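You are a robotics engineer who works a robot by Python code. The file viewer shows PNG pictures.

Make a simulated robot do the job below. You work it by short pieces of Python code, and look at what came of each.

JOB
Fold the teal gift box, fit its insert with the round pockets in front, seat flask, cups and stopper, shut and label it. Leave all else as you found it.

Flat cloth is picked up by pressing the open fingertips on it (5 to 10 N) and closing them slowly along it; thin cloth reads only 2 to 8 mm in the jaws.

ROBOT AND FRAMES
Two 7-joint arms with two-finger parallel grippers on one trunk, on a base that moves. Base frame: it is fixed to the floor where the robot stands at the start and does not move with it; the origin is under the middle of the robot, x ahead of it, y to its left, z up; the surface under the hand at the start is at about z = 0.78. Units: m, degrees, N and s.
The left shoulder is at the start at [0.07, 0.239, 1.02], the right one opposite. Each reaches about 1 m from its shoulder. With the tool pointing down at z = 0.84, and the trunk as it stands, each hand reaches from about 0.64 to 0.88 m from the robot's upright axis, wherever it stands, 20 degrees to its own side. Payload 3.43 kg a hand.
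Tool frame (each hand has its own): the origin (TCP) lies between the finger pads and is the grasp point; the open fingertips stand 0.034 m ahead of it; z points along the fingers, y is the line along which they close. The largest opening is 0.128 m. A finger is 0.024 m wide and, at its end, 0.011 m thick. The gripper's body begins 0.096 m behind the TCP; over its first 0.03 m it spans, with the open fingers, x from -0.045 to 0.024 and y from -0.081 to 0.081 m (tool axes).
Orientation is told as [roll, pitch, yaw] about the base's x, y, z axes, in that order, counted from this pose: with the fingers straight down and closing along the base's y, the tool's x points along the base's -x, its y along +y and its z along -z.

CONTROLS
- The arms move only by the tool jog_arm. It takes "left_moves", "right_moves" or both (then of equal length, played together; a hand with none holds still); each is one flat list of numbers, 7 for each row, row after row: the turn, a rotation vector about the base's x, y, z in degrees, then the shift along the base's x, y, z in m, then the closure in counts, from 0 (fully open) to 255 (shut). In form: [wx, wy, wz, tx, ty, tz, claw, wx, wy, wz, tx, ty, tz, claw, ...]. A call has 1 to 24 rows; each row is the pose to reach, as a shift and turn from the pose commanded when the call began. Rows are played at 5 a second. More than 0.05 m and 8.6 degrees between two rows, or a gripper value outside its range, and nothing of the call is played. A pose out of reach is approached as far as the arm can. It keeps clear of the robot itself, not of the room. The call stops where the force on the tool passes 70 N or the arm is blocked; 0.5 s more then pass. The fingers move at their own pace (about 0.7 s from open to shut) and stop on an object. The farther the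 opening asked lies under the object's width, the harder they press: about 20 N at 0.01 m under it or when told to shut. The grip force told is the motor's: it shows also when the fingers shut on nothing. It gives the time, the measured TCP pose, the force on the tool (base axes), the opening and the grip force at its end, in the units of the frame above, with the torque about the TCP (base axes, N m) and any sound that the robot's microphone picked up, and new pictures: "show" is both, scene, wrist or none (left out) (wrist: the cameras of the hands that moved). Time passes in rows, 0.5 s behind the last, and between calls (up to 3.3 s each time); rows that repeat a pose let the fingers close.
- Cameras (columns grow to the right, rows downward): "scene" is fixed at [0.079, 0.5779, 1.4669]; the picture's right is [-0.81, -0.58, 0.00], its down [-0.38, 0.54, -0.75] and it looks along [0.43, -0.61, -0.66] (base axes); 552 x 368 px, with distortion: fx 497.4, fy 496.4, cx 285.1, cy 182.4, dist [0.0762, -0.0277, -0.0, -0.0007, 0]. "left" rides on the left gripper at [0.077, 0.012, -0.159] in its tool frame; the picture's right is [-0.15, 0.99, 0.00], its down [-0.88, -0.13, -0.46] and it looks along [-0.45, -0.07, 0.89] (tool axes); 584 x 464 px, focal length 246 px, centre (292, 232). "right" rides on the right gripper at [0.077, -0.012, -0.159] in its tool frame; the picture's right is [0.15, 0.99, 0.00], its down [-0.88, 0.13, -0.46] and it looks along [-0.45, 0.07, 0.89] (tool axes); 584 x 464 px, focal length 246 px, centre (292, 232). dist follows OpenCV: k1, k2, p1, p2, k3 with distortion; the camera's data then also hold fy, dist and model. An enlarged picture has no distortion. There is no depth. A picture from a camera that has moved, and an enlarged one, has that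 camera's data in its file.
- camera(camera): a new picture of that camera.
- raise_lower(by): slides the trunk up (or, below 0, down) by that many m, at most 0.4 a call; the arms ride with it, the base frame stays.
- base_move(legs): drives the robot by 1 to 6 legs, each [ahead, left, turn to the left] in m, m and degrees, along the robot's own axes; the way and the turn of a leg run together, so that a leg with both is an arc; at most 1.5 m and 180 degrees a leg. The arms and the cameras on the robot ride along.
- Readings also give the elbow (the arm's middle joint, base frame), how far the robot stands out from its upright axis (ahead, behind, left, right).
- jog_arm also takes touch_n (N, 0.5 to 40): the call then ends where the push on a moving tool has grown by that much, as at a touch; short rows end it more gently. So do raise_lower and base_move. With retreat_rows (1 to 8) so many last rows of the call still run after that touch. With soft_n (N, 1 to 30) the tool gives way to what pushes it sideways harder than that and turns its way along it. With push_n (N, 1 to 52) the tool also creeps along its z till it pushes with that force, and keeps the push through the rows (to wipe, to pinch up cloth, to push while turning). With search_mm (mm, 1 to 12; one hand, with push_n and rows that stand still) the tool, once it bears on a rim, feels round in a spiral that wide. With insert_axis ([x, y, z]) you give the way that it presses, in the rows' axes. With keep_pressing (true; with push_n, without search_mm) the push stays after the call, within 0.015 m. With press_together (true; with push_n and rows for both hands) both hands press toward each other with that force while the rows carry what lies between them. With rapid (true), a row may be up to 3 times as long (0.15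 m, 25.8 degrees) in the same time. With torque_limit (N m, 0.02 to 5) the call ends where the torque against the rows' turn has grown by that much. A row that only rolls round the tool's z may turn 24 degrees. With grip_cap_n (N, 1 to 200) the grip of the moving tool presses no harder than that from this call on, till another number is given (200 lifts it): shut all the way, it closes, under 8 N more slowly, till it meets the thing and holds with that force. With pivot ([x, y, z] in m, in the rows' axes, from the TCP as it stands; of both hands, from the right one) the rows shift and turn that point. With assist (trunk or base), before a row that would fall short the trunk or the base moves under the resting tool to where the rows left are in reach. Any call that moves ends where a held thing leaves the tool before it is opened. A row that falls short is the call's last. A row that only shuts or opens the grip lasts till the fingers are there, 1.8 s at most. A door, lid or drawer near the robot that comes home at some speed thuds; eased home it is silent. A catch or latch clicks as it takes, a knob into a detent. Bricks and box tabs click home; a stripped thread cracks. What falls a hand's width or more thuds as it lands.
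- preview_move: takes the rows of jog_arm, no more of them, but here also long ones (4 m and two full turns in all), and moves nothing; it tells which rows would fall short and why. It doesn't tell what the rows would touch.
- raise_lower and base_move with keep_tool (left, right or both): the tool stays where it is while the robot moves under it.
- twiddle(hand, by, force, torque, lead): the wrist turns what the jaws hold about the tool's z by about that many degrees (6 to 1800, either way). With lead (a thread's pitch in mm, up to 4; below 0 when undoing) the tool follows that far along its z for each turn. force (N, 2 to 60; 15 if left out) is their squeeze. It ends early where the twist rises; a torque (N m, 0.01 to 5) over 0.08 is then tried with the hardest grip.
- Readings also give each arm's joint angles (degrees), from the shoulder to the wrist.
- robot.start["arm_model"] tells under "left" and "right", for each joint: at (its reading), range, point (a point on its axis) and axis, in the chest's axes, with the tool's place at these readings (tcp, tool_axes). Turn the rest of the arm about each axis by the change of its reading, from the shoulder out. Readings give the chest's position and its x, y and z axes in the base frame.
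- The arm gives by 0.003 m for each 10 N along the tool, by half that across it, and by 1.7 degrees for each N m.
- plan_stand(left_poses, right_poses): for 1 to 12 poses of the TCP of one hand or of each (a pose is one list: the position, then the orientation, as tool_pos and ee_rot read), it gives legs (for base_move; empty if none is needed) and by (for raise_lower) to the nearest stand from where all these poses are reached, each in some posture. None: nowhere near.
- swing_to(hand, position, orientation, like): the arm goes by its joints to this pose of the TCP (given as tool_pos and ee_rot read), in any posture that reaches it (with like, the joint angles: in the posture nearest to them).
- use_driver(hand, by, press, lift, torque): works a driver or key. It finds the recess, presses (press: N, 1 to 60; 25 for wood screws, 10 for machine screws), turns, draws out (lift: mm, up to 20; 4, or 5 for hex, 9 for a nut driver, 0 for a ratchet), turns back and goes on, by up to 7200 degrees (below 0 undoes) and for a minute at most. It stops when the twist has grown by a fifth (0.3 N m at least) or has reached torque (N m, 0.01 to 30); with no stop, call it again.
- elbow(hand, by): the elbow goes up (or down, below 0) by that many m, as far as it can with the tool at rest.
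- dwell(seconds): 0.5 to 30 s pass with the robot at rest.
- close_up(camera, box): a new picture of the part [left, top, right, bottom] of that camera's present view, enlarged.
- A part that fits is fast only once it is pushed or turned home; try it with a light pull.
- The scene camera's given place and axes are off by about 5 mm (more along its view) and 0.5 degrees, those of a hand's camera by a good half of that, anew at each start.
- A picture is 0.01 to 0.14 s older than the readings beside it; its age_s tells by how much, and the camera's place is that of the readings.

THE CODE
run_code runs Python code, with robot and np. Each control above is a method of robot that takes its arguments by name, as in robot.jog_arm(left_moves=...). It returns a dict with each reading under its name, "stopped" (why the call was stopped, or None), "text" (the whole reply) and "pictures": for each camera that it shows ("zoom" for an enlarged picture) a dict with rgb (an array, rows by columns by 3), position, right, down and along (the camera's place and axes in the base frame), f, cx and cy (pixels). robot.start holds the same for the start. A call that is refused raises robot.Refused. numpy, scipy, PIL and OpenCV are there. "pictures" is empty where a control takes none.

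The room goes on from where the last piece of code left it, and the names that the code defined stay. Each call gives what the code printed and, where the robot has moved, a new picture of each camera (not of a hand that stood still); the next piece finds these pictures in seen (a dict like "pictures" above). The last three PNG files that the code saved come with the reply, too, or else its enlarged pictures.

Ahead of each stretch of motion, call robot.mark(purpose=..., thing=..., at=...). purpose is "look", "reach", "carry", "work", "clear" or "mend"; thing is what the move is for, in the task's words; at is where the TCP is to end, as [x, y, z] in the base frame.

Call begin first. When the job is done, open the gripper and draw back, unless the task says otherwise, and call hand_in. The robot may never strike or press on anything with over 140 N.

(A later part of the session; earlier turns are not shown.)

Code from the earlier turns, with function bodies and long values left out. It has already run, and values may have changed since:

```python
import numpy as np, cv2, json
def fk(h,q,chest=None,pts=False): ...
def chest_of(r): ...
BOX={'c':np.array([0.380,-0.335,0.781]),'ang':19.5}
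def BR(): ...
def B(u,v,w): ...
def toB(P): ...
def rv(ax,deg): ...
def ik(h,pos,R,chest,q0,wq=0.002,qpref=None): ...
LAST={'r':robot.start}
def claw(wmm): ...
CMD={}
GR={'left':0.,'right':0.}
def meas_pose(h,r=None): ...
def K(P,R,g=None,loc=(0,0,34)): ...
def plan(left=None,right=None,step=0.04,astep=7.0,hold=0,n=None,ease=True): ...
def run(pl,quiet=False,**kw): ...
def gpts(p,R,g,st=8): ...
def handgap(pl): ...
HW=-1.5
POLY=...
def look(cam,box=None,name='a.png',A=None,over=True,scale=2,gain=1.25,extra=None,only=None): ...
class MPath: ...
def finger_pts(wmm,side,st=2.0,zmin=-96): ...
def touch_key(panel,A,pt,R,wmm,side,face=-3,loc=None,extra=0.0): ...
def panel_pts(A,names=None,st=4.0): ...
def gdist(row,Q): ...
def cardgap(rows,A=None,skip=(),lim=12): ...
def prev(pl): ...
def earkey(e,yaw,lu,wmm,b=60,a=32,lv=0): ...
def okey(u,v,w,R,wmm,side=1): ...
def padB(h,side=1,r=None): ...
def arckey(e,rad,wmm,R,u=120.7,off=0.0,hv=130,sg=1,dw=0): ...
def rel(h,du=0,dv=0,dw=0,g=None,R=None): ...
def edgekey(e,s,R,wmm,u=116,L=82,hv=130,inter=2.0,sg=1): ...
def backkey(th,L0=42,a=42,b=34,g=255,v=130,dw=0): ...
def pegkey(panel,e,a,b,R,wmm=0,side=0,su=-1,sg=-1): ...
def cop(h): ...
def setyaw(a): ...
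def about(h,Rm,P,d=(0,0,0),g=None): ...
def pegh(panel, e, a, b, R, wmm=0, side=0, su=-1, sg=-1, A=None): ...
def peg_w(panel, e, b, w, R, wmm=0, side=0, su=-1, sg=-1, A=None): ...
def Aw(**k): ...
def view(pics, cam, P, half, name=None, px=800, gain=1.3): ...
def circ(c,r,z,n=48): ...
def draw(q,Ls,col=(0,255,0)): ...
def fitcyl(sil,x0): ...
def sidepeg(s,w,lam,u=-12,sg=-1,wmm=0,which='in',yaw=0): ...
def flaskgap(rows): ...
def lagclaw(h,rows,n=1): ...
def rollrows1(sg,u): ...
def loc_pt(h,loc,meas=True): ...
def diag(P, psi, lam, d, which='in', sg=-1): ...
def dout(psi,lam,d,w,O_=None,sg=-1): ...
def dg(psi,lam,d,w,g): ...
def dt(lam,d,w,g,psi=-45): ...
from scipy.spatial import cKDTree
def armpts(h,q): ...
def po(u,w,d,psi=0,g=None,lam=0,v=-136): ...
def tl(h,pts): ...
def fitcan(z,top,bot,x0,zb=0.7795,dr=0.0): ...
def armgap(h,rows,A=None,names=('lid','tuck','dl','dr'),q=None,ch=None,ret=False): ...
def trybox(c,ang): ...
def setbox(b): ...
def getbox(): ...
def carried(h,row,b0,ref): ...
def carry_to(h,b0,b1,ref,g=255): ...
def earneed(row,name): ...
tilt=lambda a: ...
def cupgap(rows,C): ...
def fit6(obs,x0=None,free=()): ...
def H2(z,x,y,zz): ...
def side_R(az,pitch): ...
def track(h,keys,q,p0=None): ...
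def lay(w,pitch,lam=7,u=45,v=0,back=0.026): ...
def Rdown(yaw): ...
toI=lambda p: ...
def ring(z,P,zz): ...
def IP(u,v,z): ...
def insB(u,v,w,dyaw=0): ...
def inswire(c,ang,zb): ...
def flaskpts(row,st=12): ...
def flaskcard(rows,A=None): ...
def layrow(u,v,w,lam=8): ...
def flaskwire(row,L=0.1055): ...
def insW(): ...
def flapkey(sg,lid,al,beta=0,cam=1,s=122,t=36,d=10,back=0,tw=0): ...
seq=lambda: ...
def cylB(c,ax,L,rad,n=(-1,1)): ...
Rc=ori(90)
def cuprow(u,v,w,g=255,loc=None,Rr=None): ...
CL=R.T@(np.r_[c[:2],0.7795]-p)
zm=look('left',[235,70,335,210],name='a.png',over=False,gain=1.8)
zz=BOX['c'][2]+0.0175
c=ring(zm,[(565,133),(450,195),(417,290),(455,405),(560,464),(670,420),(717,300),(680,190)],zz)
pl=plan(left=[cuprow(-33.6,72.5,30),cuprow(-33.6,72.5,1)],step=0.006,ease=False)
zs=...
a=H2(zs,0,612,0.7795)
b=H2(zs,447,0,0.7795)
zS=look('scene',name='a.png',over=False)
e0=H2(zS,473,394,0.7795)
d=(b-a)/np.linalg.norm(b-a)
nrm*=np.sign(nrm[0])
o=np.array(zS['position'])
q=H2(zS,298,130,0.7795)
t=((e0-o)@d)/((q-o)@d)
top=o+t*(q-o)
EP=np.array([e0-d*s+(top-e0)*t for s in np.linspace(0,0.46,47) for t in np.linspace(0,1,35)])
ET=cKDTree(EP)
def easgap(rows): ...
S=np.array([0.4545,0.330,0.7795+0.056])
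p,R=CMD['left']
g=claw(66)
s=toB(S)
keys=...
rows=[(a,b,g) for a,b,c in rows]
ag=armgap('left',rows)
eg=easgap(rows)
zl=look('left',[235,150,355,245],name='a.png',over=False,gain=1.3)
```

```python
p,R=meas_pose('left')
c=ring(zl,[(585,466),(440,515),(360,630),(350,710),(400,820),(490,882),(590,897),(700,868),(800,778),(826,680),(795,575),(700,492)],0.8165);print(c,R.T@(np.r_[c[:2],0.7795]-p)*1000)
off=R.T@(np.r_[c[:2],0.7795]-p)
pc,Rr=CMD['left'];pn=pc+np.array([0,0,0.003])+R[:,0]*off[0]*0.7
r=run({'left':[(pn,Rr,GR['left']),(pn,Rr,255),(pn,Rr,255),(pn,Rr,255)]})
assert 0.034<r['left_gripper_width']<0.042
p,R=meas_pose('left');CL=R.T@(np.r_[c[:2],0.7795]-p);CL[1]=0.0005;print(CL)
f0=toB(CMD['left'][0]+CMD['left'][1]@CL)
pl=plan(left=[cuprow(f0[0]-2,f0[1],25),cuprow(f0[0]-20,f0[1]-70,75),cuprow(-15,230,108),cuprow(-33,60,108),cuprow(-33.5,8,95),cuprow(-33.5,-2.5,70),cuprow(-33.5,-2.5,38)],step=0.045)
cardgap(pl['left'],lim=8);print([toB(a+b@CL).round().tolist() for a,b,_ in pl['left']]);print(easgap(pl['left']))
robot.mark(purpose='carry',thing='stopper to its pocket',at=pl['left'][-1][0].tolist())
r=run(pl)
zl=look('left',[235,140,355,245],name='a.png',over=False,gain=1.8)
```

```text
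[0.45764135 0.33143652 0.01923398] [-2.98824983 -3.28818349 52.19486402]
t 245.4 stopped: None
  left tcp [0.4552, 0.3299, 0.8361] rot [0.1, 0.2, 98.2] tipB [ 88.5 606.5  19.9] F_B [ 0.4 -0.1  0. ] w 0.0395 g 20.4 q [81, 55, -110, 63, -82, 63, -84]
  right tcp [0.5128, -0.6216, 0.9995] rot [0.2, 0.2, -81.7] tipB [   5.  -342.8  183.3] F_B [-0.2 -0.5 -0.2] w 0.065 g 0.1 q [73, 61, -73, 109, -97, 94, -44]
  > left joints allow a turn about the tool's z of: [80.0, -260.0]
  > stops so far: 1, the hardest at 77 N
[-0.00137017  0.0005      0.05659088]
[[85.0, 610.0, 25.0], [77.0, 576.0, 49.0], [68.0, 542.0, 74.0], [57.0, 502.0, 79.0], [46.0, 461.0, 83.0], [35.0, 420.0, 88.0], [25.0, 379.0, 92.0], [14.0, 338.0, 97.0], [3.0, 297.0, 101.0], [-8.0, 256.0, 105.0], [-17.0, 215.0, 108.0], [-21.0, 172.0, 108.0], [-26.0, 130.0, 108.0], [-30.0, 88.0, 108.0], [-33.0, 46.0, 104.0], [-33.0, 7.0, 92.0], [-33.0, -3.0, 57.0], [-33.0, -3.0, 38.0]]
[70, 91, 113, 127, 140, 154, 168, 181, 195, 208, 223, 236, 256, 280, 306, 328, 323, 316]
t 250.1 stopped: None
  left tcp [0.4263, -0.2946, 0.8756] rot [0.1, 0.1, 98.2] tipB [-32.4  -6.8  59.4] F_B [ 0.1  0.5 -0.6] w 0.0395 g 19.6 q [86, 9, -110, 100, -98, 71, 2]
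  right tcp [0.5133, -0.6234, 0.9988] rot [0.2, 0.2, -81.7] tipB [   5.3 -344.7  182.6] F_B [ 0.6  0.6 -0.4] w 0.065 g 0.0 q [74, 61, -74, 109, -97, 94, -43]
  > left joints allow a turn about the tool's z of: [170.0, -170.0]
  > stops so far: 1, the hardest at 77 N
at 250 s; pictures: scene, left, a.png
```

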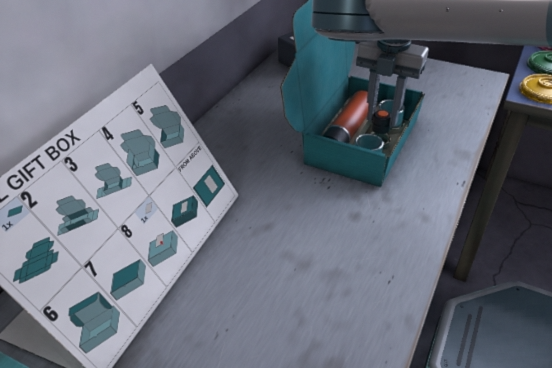

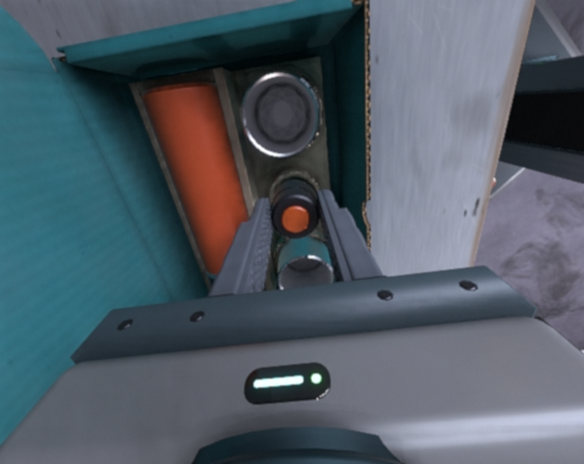

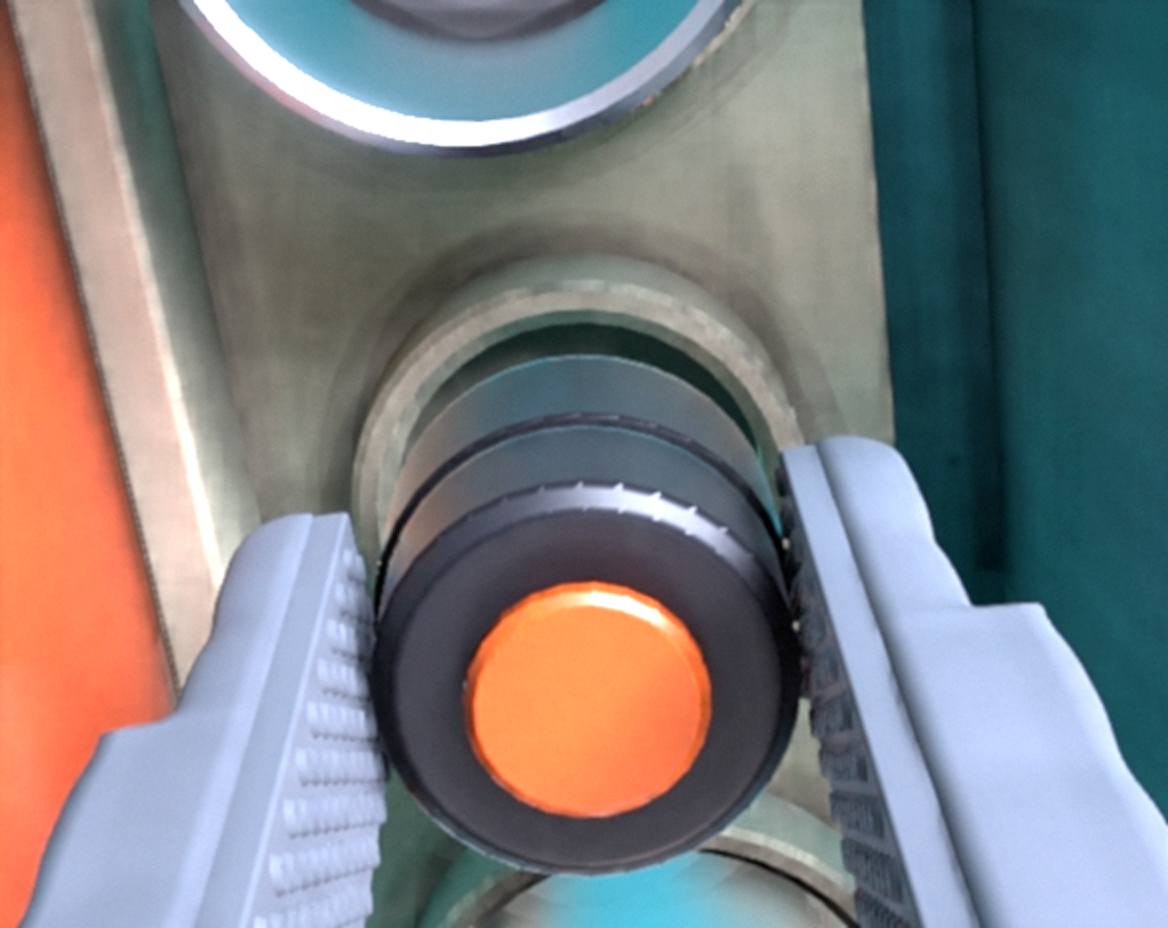

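```python
p,R=meas_pose('left')
zz=BOX['c'][2]+0.0175;c1=ring(zl,[(393,490),(412,425),(460,362),(520,322),(585,309),(655,322),(720,368),(760,435)],zz);print('ring',toB(np.r_[c1[:2],zz]).round(1),round(c1[2]*1000,1))
zf=p[2]-0.0555;c2=ring(zl,[(585,355),(500,375),(425,430),(670,375),(745,440)],zf);print('foot',toB(np.r_[c2[:2],zf]).round(1),round(c2[2]*1000,1))
zt=p[2]-0.0196;c3=ring(zl,[(585,483),(450,530),(378,640),(385,750),(480,850),(590,873),(700,845),(785,750),(795,630),(720,525)],zt);print('top',toB(np.r_[c3[:2],zt]).round(1),round(c3[2]*1000,1))
print('pose foot',toB(p+R@CL))
```

```text
ring [-33.1  -4.8  17.5] 21.3
foot [-32.8  -6.4  37.9] 20.5
top [-32.8  -6.2  73.8] 19.4
pose foot [-32.89582933  -5.47790837  36.80777772]
at 250 s; pictures: none, as the robot has not moved
```

```python
pl=plan(left=[cuprow(-33.7,-1.6,28),cuprow(-33.7,-1.6,1)],step=0.006,ease=False)
robot.mark(purpose='carry',thing='stopper into its pocket',at=pl['left'][-1][0].tolist())
r=run(pl,touch_n=5)
p,R=meas_pose('left');print('foot',toB(p+R@CL))
zl=look('left',[235,140,355,245],name='a.png',over=False,gain=1.8)
```

```text
t 252.4 stopped: stopped in row 7 (left hand): the force on the tool changed by as much as was asked; the commanded pose now lies on the row's line, as far along as the tool got
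  left tcp [0.4254, -0.2924, 0.84] rot [0.1, 0.0, 98.2] tipB [-32.9  -4.4  23.8] F_B [-0.6  0.9 -0.8] w 0.0395 g 20.2 q [83, 9, -111, 97, -100, 69, 1]
  right tcp [0.5134, -0.6234, 0.9986] rot [0.2, 0.2, -81.7] tipB [   5.4 -344.7  182.4] F_B [0.  0.1 0.8] w 0.065 g 0.1 q [74, 61, -74, 109, -97, 94, -43]
  > left joints allow a turn about the tool's z of: [170.0, -190.0]
  > stops so far: 1, the hardest at 77 N
  > stopped in row 7 (left hand): the force on the tool changed by as much as was asked; the commanded pose now lies on the row's line, as far along as the tool got
foot [-33.46024575  -3.07027628   1.21008291]
at 252 s; pictures: scene, left, a.png
```

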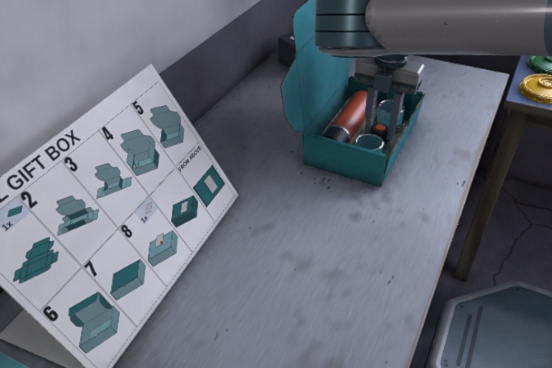

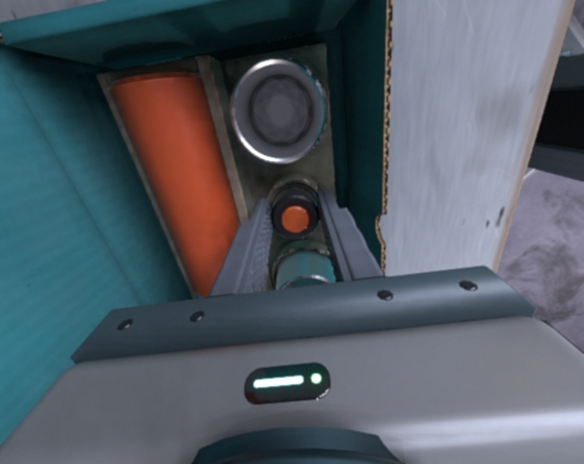

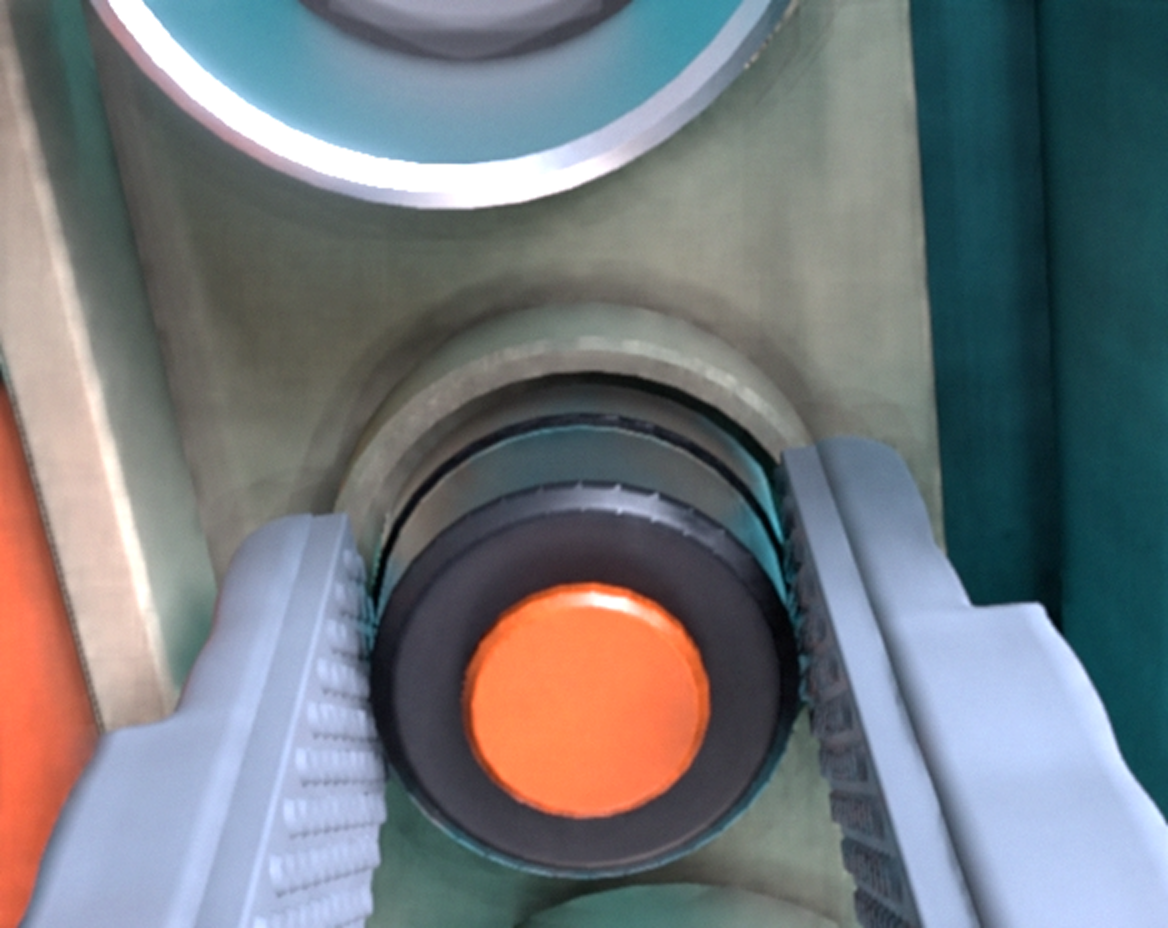

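```python
am=robot.start['arm_model'];print(am['left'])
print(POLY['tuck'],POLY['dl'],POLY['lid'],POLY['front'],HW)
print(chest_of(LAST['r']))
```

```text
{'at': [105.4, 3.25, -75.36, 83.74, -75.91, 106.52, -95.47], 'range': [[-66.0, 170.0], [-23.0, 147.0], [-147.0, 147.0], [2.0, 144.0], [-164.0, 164.0], [-115.0, 115.0], [-172.0, 172.0]], 'point': [[0.0665, 0.1654, 0.0003], [0.0665, 0.2415, 0.0001], [0.19, 0.2489, 0.0346], [0.4779, 0.2345, 0.1236], [0.5188, 0.1371, 0.1623], [0.5394, -0.0811, 0.2282], [0.5397, -0.0813, 0.1732]], 'axis': [[0.0, -1.0, 0.002], [-0.2689, 0.002, 0.9632], [-0.9616, -0.0572, -0.2683], [0.274, -0.2542, -0.9275], [-0.0897, 0.9535, -0.2878], [0.9954, 0.0953, 0.0055], [-0.0058, 0.0031, 1.0]], 'slides': [False, False, False, False, False, False, False], 'tcp': [0.5408, -0.0819, -0.0078], 'tool_axes': [[-1.0, 0.0, -0.0058], [0.0, 1.0, -0.0031], [0.0058, -0.0031, -1.0]]}
[(334, -118), (388, -118), (401, -112), (406, -98), (406, 98), (401, 112), (388, 118), (334, 118)] [(167, 122), (170, 134), (182, 153), (205, 172), (238, 190.5), (303, 190.5), (327, 122)] [(164.6, -122), (334, -122), (334, 122), (164.6, 122)] [(-86.3, -130), (-164.6, -130), (-164.6, 130), (-86.3, 130)] -1.5
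(array([-0.0896, -0.3311,  1.269 ]), array([[ 0.9888, -0.149 ,  0.0043],
       [ 0.149 ,  0.9888, -0.001 ],
       [-0.0041,  0.0017,  1.    ]]))
at 252 s; pictures: none, as the robot has not moved
```

```python
import time
ch0=chest_of(LAST['r'])
def chs(back,up,left=0): return (ch0[0]-ch0[1][:,0]*back*np.array([1,1,0])+ch0[1][:,1]*left+np.array([0,0,up]),ch0[1])
def trk(h,rows,ch_,q,wq=0.02):
    o=[]
    for row in rows:
        q,ep,er,mg=ik(h,row[0],row[1],ch_,q,wq=wq);o.append((q,ep*1000+er,mg))
    return o
def dkeys(sg,l0=0,l1=56,beta=0,s=122,t=36):
    return [flapkey(sg,l0,0,beta,-1,s,t,back=55)]+[flapkey(sg,l0,a,beta,-1,s,t) for a in (0,25,50,70,93)]+[flapkey(sg,l,93,beta,-1,s,t) for l in np.linspace(l0,l1,7)[1:]]+[flapkey(sg,l1,93,beta,-1,s,t,back=50)]
t0=time.time()
for back in (0.05,0.1,0.15,0.2):
    for up in (-0.15,-0.05,0.05,0.15):
        o=[]
        for h,sg in (('left',1),('right',-1)):
            T=trk(h,dkeys(sg),chs(back,up),[85,25,-82,79,-90,95,-35])
            o.append((round(max(x[1] for x in T)),round(min(x[2] for x in T)),T[0][0].round().astype(int).tolist(),T[-1][0].round().astype(int).tolist()))
        print(back,up,o)
print(time.time()-t0)
```

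```text
0.05 -0.15 [(9, 1, [103, 15, -83, 58, -81, 109, -45], [107, 22, -108, 143, -131, 98, 126]), (30, 1, [103, 23, -84, 61, -81, 110, -49], [100, 36, -100, 143, -130, 98, 111])]
0.05 -0.05 [(0, 2, [94, 18, -84, 64, -85, 102, -43], [89, 22, -113, 142, -152, 104, 125]), (20, 1, [94, 25, -84, 67, -86, 103, -47], [83, 36, -106, 143, -155, 101, 111])]
0.05 0.05 [(0, 1, [86, 19, -85, 66, -90, 96, -43], [89, 14, -133, 134, -161, 97, 140]), (8, 1, [86, 26, -85, 69, -90, 96, -47], [98, 16, -146, 138, -163, 90, 148])]
0.05 0.15 [(6, 1, [79, 18, -87, 63, -95, 88, -45], [85, 5, -146, 122, -163, 91, 152]), (17, 1, [79, 25, -87, 66, -95, 88, -49], [86, 13, -146, 125, -163, 89, 148])]
0.1 -0.15 [(0, 6, [103, 6, -84, 34, -86, 109, -60], [104, 26, -107, 138, -136, 94, 118]), (0, 2, [103, 14, -85, 40, -86, 110, -63], [102, 39, -105, 142, -140, 91, 110])]
0.1 -0.05 [(0, 8, [95, 10, -84, 45, -88, 102, -55], [88, 26, -109, 135, -152, 97, 116]), (0, 4, [95, 18, -85, 49, -88, 103, -58], [84, 39, -105, 139, -157, 94, 107])]
0.1 0.05 [(0, 1, [87, 11, -86, 47, -91, 95, -54], [88, 19, -128, 128, -161, 90, 131]), (5, 1, [87, 19, -86, 51, -91, 96, -58], [100, 18, -146, 131, -163, 81, 145])]
0.1 0.15 [(5, 1, [80, 10, -87, 43, -95, 88, -57], [87, 6, -146, 116, -163, 82, 149]), (14, 1, [80, 17, -87, 47, -95, 88, -60], [89, 15, -146, 119, -163, 80, 145])]
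0.15 -0.15 [(220, 1, [103, -4, -82, 10, -94, 105, -75], [96, -22, -90, 3, -108, 105, 35]), (235, 1, [103, 1, -82, 10, -95, 107, -81], [97, -14, -105, 3, -88, 106, 25])]
0.15 -0.05 [(173, 1, [96, -4, -85, 10, -92, 100, -76], [78, 29, -95, 127, -155, 95, 100]), (3, 6, [96, 1, -85, 10, -93, 101, -81], [81, 40, -100, 131, -156, 88, 100])]
0.15 0.05 [(165, 1, [89, -4, -87, 10, -92, 93, -76], [84, 24, -120, 120, -162, 84, 120]), (3, 1, [89, 2, -86, 11, -93, 95, -80], [102, 19, -146, 124, -163, 72, 142])]
0.15 0.15 [(150, 1, [81, -4, -88, 10, -93, 85, -76], [89, 7, -146, 110, -163, 74, 147]), (11, 1, [81, 1, -87, 10, -94, 86, -81], [90, 15, -146, 112, -163, 72, 142])]
0.2 -0.15 [(45, 8, [103, -4, -80, 10, -97, 98, -76], [91, 29, -93, 121, -141, 90, 96]), (41, 8, [103, 1, -90, 10, -88, 98, -81], [95, 39, -97, 125, -140, 83, 94])]
0.2 -0.05 [(35, 8, [96, -4, -89, 10, -89, 93, -76], [91, 27, -109, 119, -150, 82, 108]), (31, 8, [96, 1, -89, 10, -90, 94, -81], [83, 39, -100, 122, -153, 81, 97])]
0.2 0.05 [(33, 1, [89, -4, -90, 10, -89, 86, -76], [79, 26, -110, 112, -162, 79, 108]), (29, 1, [89, 1, -90, 10, -91, 87, -81], [93, 29, -130, 116, -162, 69, 123])]
0.2 0.15 [(41, 1, [82, -4, -89, 10, -93, 78, -76], [89, 8, -144, 102, -163, 67, 142]), (36, 1, [82, 1, -88, 10, -93, 79, -81], [91, 15, -146, 105, -163, 64, 140])]
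22.58572268486023
at 252 s; pictures: none, as the robot has not moved
```

```python
zS=look('scene',[380,0,552,368],name='a.png',over=False,gain=1.6)
zR=look('right',[0,0,200,464],name='b.png',over=False,gain=1.6)
print(robot.start['text'])
```

```text
time_s: 0.0
left_tool_pos: [0.5482, -0.086, 1.0076]
left_ee_rot: [0.1, 0.0, 0.0]
left_wrist_force: [1.0, 0.6, 0.0]
left_wrist_torque: [0.03, -0.02, -0.01]
left_gripper_width: 0.1279
left_grasp_force: 0.2
left_joint angles: [105.4, 3.2, -75.4, 83.7, -75.9, 106.5, -95.5]
left_elbow: [0.4802, 0.2314, 1.1439]
right_tool_pos: [0.3459, -0.3923, 0.945]
right_ee_rot: [-0.1, 0.0, -0.1]
right_wrist_force: [-0.1, 0.3, 0.0]
right_wrist_torque: [-0.01, 0.03, -0.03]
right_gripper_width: 0.128
right_grasp_force: 0.1
right_joint angles: [83.1, 76.5, -46.8, 137.1, -62.8, 115.2, -113.9]
right_elbow: [0.194, -0.6515, 1.028]
trunk travel left (down, up): [-0.5, 0.44]
robot x, y, heading: [-0.0032, -0.0003, -0.3]
stands out: [0.593, 0.299, 0.307, 0.732]
chest position: [0.0034, -0.0023, 1.0194]
chest axes: [[1.0, 0.0, -0.0035], [0.0, 1.0, 0.002], [0.0035, -0.002, 1.0]]
at 252 s; pictures: a.png, b.png
```

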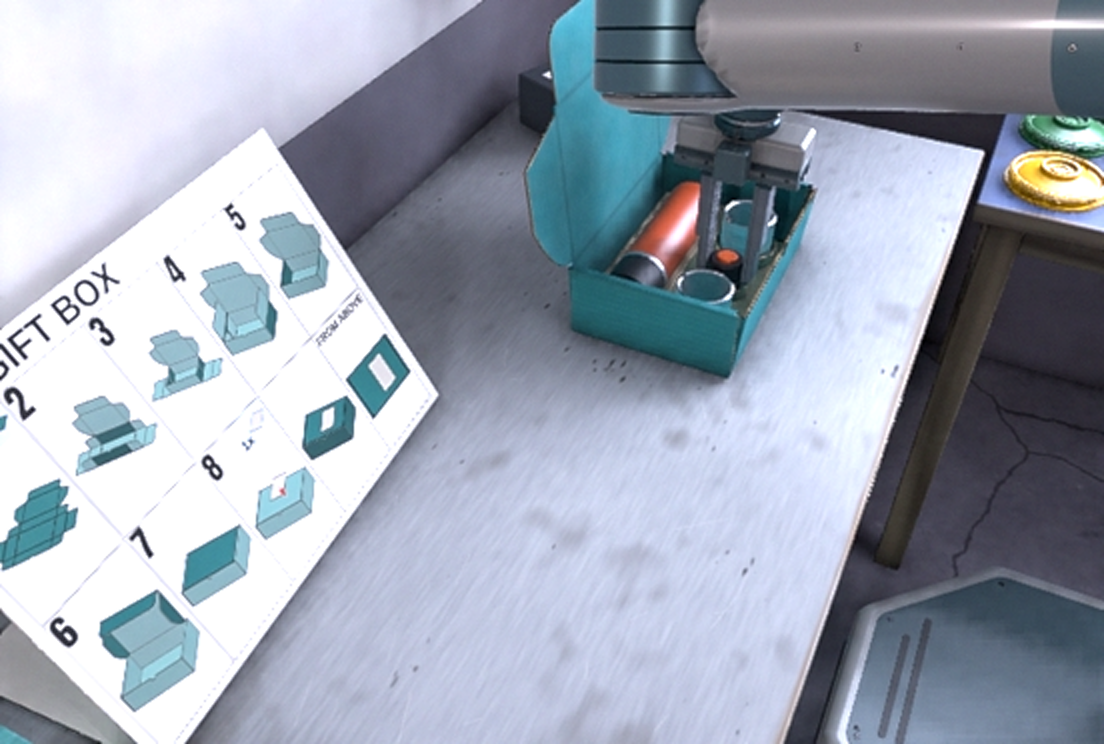

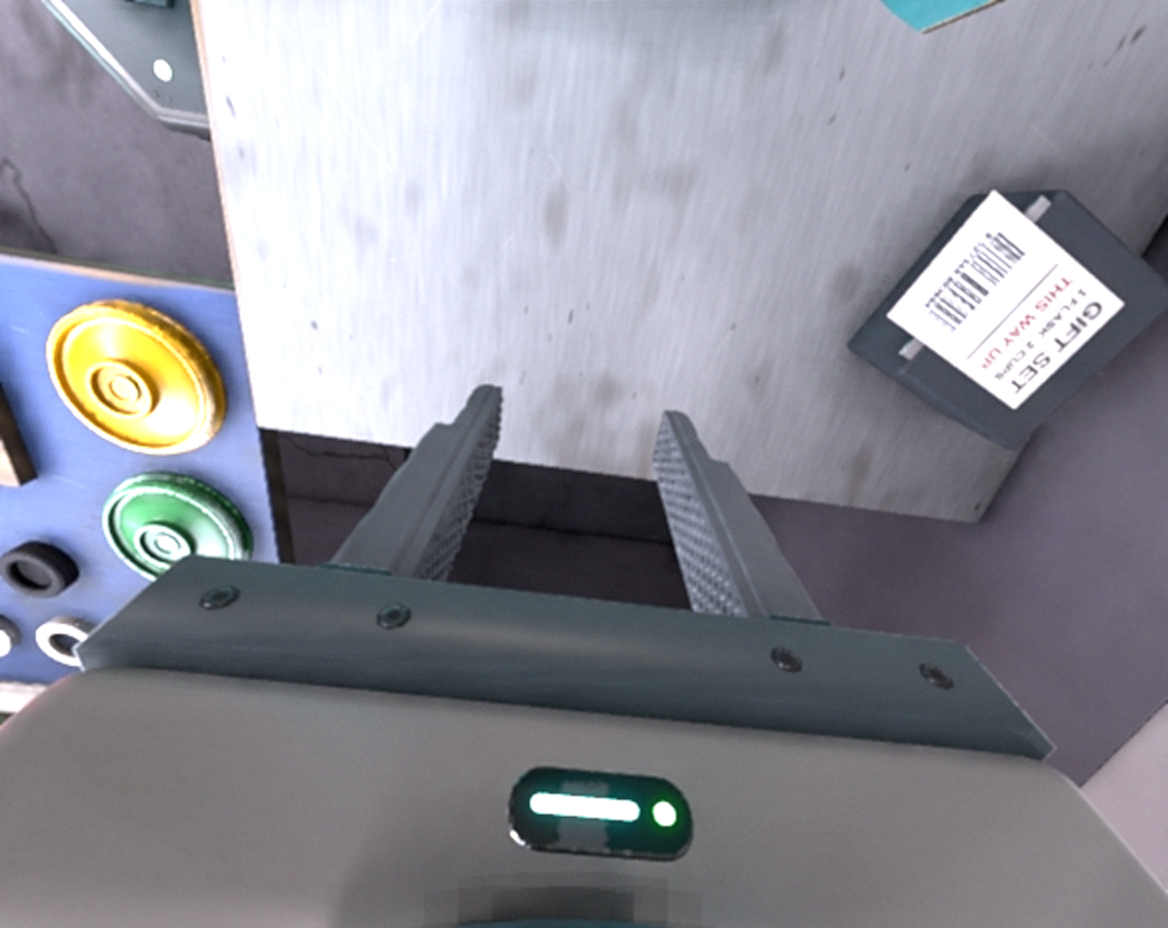

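```python
def chs(back,up,turn=0,left=0):
    b=np.r_[LAST['r']['robot x, y, heading'][:2],0];Rt=rv('w',turn)
    sh=-ch0[1][:,0]*back*np.array([1,1,0])+ch0[1][:,1]*left*np.array([1,1,0])
    return (b+sh+Rt@(ch0[0]-b)+np.array([0,0,up]),Rt@ch0[1])
def dkeys(sg,l1=54,b0=0,b1=0,s=115,t=40):
    L=[(5,0),(7,25),(11,50),(16,75),(21,93)]+[(l,93) for l in np.linspace(21,l1,5)[1:]]
    bs=np.linspace(b0,b1,len(L))
    return [flapkey(sg,5,0,b0,-1,s,t,back=55)]+[flapkey(sg,l,a,b,-1,s,t) for (l,a),b in zip(L,bs)]+[flapkey(sg,l1,93,b1,-1,s,t,back=50)]
t0=time.time()
for b0,b1 in ((15,0),(15,15)):
  for back in (0.10,0.13):
    for up in (-0.18,-0.1,0.0):
        o=[]
        for h,sg in (('left',1),('right',-1)):
            T=trk(h,dkeys(sg,b0=b0,b1=b1),chs(back,up,-4,0.015),[85,25,-82,79,-90,95,-35],wq=0.01)
            o.append((round(max(x[1] for x in T)),round(min(x[2] for x in T)),T[0][0].round().astype(int).tolist(),T[-1][0].round().astype(int).tolist()))
        print(b0,b1,back,up,o)
print(time.time()-t0)
```

```text
15 0 0.1 -0.18 [(0, 7, [102, 27, -80, 61, -76, 99, -47], [111, 28, -108, 137, -128, 91, 119]), (0, 6, [103, 21, -81, 49, -76, 102, -62], [105, 38, -102, 138, -132, 86, 104])]
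15 0 0.1 -0.1 [(0, 7, [95, 30, -79, 68, -80, 94, -46], [99, 28, -110, 137, -141, 95, 121]), (0, 7, [95, 25, -79, 56, -80, 96, -60], [92, 37, -103, 137, -146, 89, 104])]
15 0 0.1 0.0 [(0, 5, [86, 31, -79, 71, -85, 88, -47], [85, 27, -114, 132, -155, 95, 120]), (0, 1, [87, 26, -79, 60, -84, 90, -60], [78, 37, -105, 132, -161, 87, 103])]
15 0 0.13 -0.18 [(0, 11, [102, 23, -80, 50, -77, 100, -54], [109, 30, -106, 133, -129, 89, 114]), (0, 12, [103, 14, -81, 32, -79, 103, -71], [104, 37, -101, 132, -133, 84, 100])]
15 0 0.13 -0.1 [(0, 12, [95, 26, -79, 57, -81, 95, -52], [97, 29, -108, 132, -141, 92, 115]), (0, 12, [96, 19, -80, 43, -81, 97, -67], [91, 37, -101, 132, -145, 85, 100])]
15 0 0.13 0.0 [(0, 5, [87, 27, -79, 61, -85, 88, -52], [85, 29, -112, 128, -155, 91, 116]), (0, 3, [88, 21, -79, 47, -84, 90, -67], [77, 37, -102, 127, -159, 83, 100])]
15 15 0.1 -0.18 [(3, 1, [102, 27, -80, 61, -76, 99, -47], [108, 20, -118, 143, -146, 105, 133]), (10, 1, [103, 21, -81, 49, -76, 102, -62], [97, 35, -106, 143, -156, 99, 110])]
15 15 0.1 -0.1 [(0, 1, [95, 30, -79, 68, -80, 94, -46], [99, 18, -127, 140, -158, 107, 138]), (5, 1, [95, 25, -79, 56, -80, 96, -60], [114, 13, -146, 141, -163, 91, 150])]
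15 15 0.1 0.0 [(2, 1, [86, 31, -79, 71, -85, 88, -47], [95, 7, -143, 132, -163, 104, 153]), (16, 1, [87, 26, -79, 60, -84, 90, -60], [100, 10, -146, 132, -163, 95, 150])]
15 15 0.13 -0.18 [(0, 5, [102, 23, -80, 50, -77, 100, -54], [107, 23, -118, 139, -149, 101, 128]), (0, 3, [103, 14, -81, 32, -79, 103, -71], [98, 36, -108, 140, -158, 93, 110])]
15 15 0.13 -0.1 [(0, 1, [95, 26, -79, 57, -81, 95, -52], [99, 20, -125, 136, -159, 102, 133]), (5, 1, [96, 19, -80, 43, -81, 97, -67], [115, 14, -146, 136, -163, 85, 148])]
15 15 0.13 0.0 [(2, 1, [87, 27, -79, 61, -85, 88, -52], [97, 8, -144, 128, -163, 98, 152]), (15, 1, [88, 21, -79, 47, -84, 90, -67], [101, 11, -146, 128, -163, 89, 148])]
25.34017014503479
at 252 s; pictures: none, as the robot has not moved
```

```python
for b0 in (0,5):
  for back,up,turn in ((0.125,-0.11,-3),(0.14,-0.11,-3),(0.125,-0.15,-3)):
        o=[];c_=chs(back,up,turn,0.015)
        for h,sg in (('left',1),('right',-1)):
            T=trk(h,dkeys(sg,b0=b0,b1=b0),c_,[85,25,-82,79,-90,95,-35],wq=0.01)
            o.append((round(max(x[1] for x in T)),round(min(x[2] for x in T)),T[0][0].round().astype(int).tolist(),T[1][0].round().astype(int).tolist(),T[-1][0].round().astype(int).tolist(),fk(h,T[-1][0],c_,True)[2][3].round(2).tolist()))
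        print(b0,back,up,turn);print('  ',o[0]);print('  ',o[1])
kl=dkeys(1);kr=dkeys(-1)
print(handgap({'left':kl,'right':kr}))
for (l,a),row in zip([(5,0),(5,0),(7,25),(11,50),(16,75),(21,93),(29,93),(37.5,93),(46,93),(54,93),(54,93)],kl):
    PP=panel_pts(Aw(lid=l,dl=a,dr=a));print(l,a,{k:round(gdist(row,Q)-1.5) for k,Q in PP.items() if gdist(row,Q)<30})
```

```text
0 0.125 -0.11 -3
   (0, 11, [101, 16, -88, 52, -84, 100, -50], [98, 17, -93, 56, -83, 94, -48], [100, 28, -110, 133, -139, 91, 117], [0.2, 0.12, 1.22])
   (0, 10, [101, 15, -88, 46, -85, 101, -61], [98, 17, -93, 50, -83, 95, -59], [95, 38, -104, 134, -144, 85, 102], [0.25, -0.77, 1.18])
0 0.14 -0.11 -3
   (0, 14, [101, 13, -88, 46, -85, 100, -54], [98, 15, -93, 50, -83, 95, -52], [100, 28, -109, 130, -139, 89, 114], [0.18, 0.12, 1.21])
   (0, 13, [100, 11, -88, 38, -87, 101, -66], [97, 14, -92, 43, -84, 95, -63], [94, 38, -103, 131, -143, 83, 101], [0.24, -0.77, 1.18])
0 0.125 -0.15 -3
   (0, 11, [104, 14, -89, 49, -82, 103, -52], [102, 16, -95, 54, -80, 96, -50], [106, 28, -109, 133, -133, 89, 116], [0.19, 0.12, 1.22])
   (0, 10, [104, 13, -89, 42, -84, 103, -64], [101, 16, -94, 48, -81, 97, -61], [101, 38, -104, 134, -137, 84, 102], [0.25, -0.77, 1.18])
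5 0.125 -0.11 -3
   (0, 9, [99, 19, -85, 54, -83, 99, -50], [97, 20, -90, 58, -82, 93, -49], [99, 26, -113, 135, -146, 95, 121], [0.21, 0.11, 1.21])
   (0, 8, [99, 17, -85, 47, -84, 100, -62], [97, 19, -90, 51, -82, 94, -60], [92, 38, -105, 136, -152, 88, 105], [0.25, -0.77, 1.16])
5 0.14 -0.11 -3
   (0, 12, [99, 16, -85, 48, -84, 99, -54], [97, 18, -90, 52, -82, 93, -52], [98, 27, -112, 132, -146, 93, 119], [0.19, 0.11, 1.21])
   (0, 9, [99, 14, -85, 39, -85, 100, -67], [96, 16, -89, 43, -83, 94, -64], [92, 38, -104, 134, -152, 87, 103], [0.24, -0.77, 1.16])
5 0.125 -0.15 -3
   (0, 9, [103, 17, -86, 51, -81, 101, -52], [101, 19, -91, 55, -79, 95, -50], [105, 26, -111, 135, -140, 94, 121], [0.2, 0.11, 1.21])
   (0, 7, [103, 15, -86, 42, -82, 102, -64], [100, 18, -91, 48, -79, 96, -62], [98, 38, -105, 137, -146, 88, 105], [0.25, -0.77, 1.16])
[124, 123, 105, 112, 94, 72, 72, 72, 72, 72, 72]
5 0 {'lid': 27, 'dl': 16}
5 0 {'lid': 26, 'tuck': 24, 'dl': 3}
7 25 {'lid': 26, 'tuck': 23, 'dl': 3}
11 50 {'lid': 26, 'tuck': 21, 'dl': 3}
16 75 {'lid': 26, 'tuck': 17, 'dl': 3}
21 93 {'lid': 24, 'tuck': 9, 'dl': 3}
29 93 {'lid': 25, 'tuck': 10, 'dl': 3}
37.5 93 {'lid': 24, 'tuck': 9, 'dl': 3}
46 93 {'lid': 24, 'tuck': 8, 'dl': 3}
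54 93 {'lid': 24, 'tuck': 9, 'dl': 3}
54 93 {'lid': 26, 'tuck': 24, 'dl': 11}
at 252 s; pictures: none, as the robot has not moved
```

```python
def fkey(sg,lid,al,back=0,d=10,g=None,s=115,t=40):
    k=flapkey(sg,lid,al,0,-1,s,t,d,back);return (k[0],k[1],k[2] if g is None else g)
def pre(sg,back,d=36):
    k=fkey(sg,3,0,d=d);k0=fkey(sg,0,0,d=d);tip=k0[0]+k0[1][:,2]*0.034
    return K(tip-k0[1][:,2]*back/1000,k[1],claw(d))
p,R=CMD['left'];g=claw(47)
PL,PR=pre(1,60),pre(-1,60)
print(toB(PL[0]),toB(PR[0]))
kl=[(p+[0,0,0.035],R,g),(B(-30,10,150),Rc,g),(B(-5,110,245),Rc,claw(36)),(B(50,160,285),PL[1],claw(36)),PL]
rl=[(p,R,g)]*2+plan(left=kl)['left'];rl=[(a,b,g if i<6 else c) for i,(a,b,c) in enumerate(rl)]
rr=plan(right=[(B(70,-230,285),PR[1],claw(36)),PR],n=len(rl)-2)['right'];rr=[(*CMD['right'],GR['right'])]*2+rr
pl={'left':rl,'right':rr}
print(len(rl),handgap(pl));cardgap(rl,lim=15);cardgap(rr,lim=15);print(armgap('left',rl));print(armgap('right',rr))
zS=look('scene',[260,0,440,135],name='a.png',only=['lid','dl','dr','tuck','front','back','pl','pr'])
```

```text
[111.86170904 162.         284.62066573] [ 111.86170904 -162.          284.62066573]
13 [176, 176, 161, 137, 117, 120, 128, 138, 146, 150, 148, 132, 123]
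[(97, 32, 0), (97, 32, 0), (98, 32, 0), (101, 33, 0), (111, 35, 0), (119, 38, 0), (130, 37, 0), (144, 35, 0), (155, 34, 0), (161, 32, 0), (168, 30, 0), (164, 29, 0), (164, 29, 0)]
[(243, 21, 0), (243, 22, 0), (236, 21, 0), (224, 20, 0), (213, 20, 0), (205, 19, 0), (199, 19, 0), (194, 19, 0), (191, 19, 0), (181, 20, 0), (172, 21, 0), (166, 22, 0), (164, 22, 0)]
at 252 s; pictures: a.png
```

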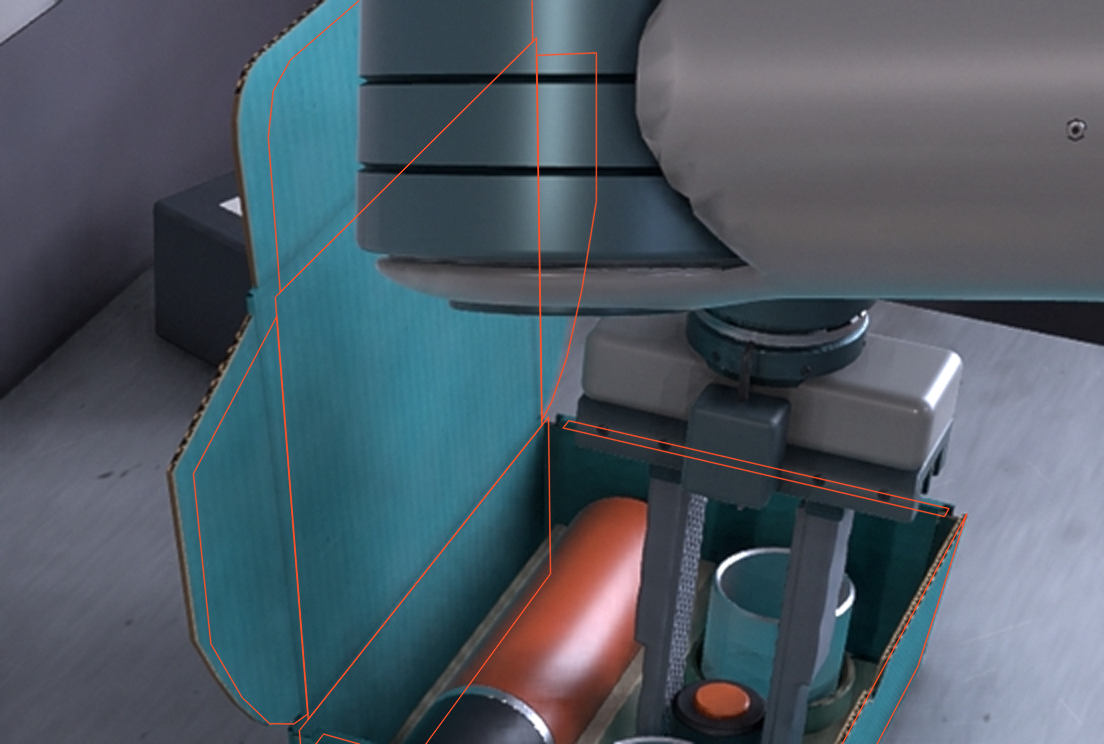

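```python
du=BR()@np.array([0.005,0,0])
PL=(PL[0]+du,PL[1],PL[2]);PR=(PR[0]+du,PR[1],PR[2]);kl[-1]=PL
rl=[(p,R,g)]*2+plan(left=kl)['left'];rl=[(a,b,g if i<6 else c) for i,(a,b,c) in enumerate(rl)]
rr=plan(right=[(B(70,-230,285),PR[1],claw(36)),PR],n=len(rl)-2)['right'];rr=[(*CMD['right'],GR['right'])]*2+rr
robot.mark(purpose='reach',thing="the lid's side flaps",at=PL[0].tolist())
r=run({'left':rl,'right':rr})
```

```text
t 256.9 stopped: None
  left tcp [0.548, -0.1059, 1.0673] rot [2.1, -0.1, 98.6] tipB [114.7 161.9 251.1] F_B [ 0.   0.7 -0.2] w 0.0357 g 0.0 q [100, 25, -100, 85, -79, 86, -32]
  right tcp [0.5973, -0.4251, 1.0685] rot [-2.4, 0.2, -81.7] tipB [ 116.1 -161.   252.3] F_B [ 0.   0.2 -0.1] w 0.0357 g 0.1 q [85, 32, -76, 86, -93, 102, -36]
  > left joints allow a turn about the tool's z of: [140.0, -210.0]
  > right joints allow a turn about the tool's z of: [210.0, -130.0]
  > stops so far: 1, the hardest at 77 N
at 257 s; pictures: scene, right, left
```

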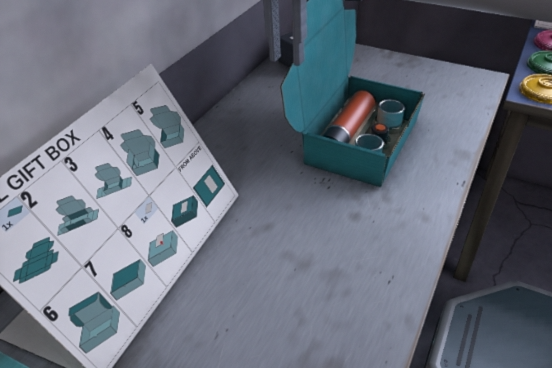

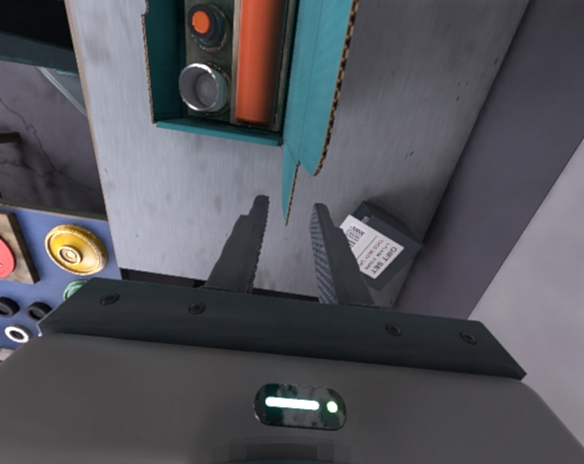

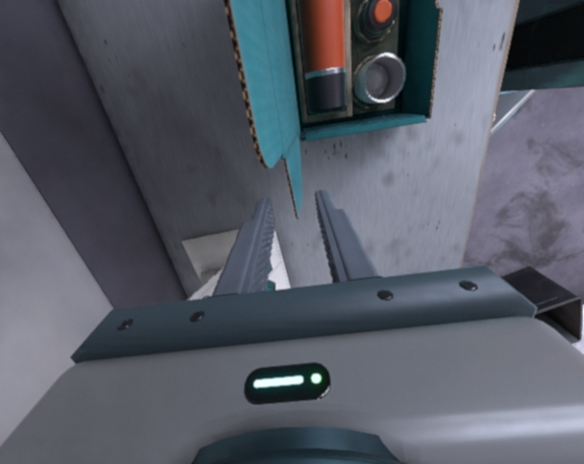

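```python
on=['lid','dl','dr','tuck','front','back','pl','pr']
zL=look('left',[190,0,470,230],name='a.png',only=on,gain=1.5)
zR=look('right',[120,0,400,230],name='b.png',only=on,gain=1.5)
zS=look('scene',[250,0,450,195],name='c.png',only=on,gain=1.4)
LAB2=look('right',[320,185,440,300],name=None,over=False)
```

```text
at 257 s; pictures: a.png, b.png, c.png
```

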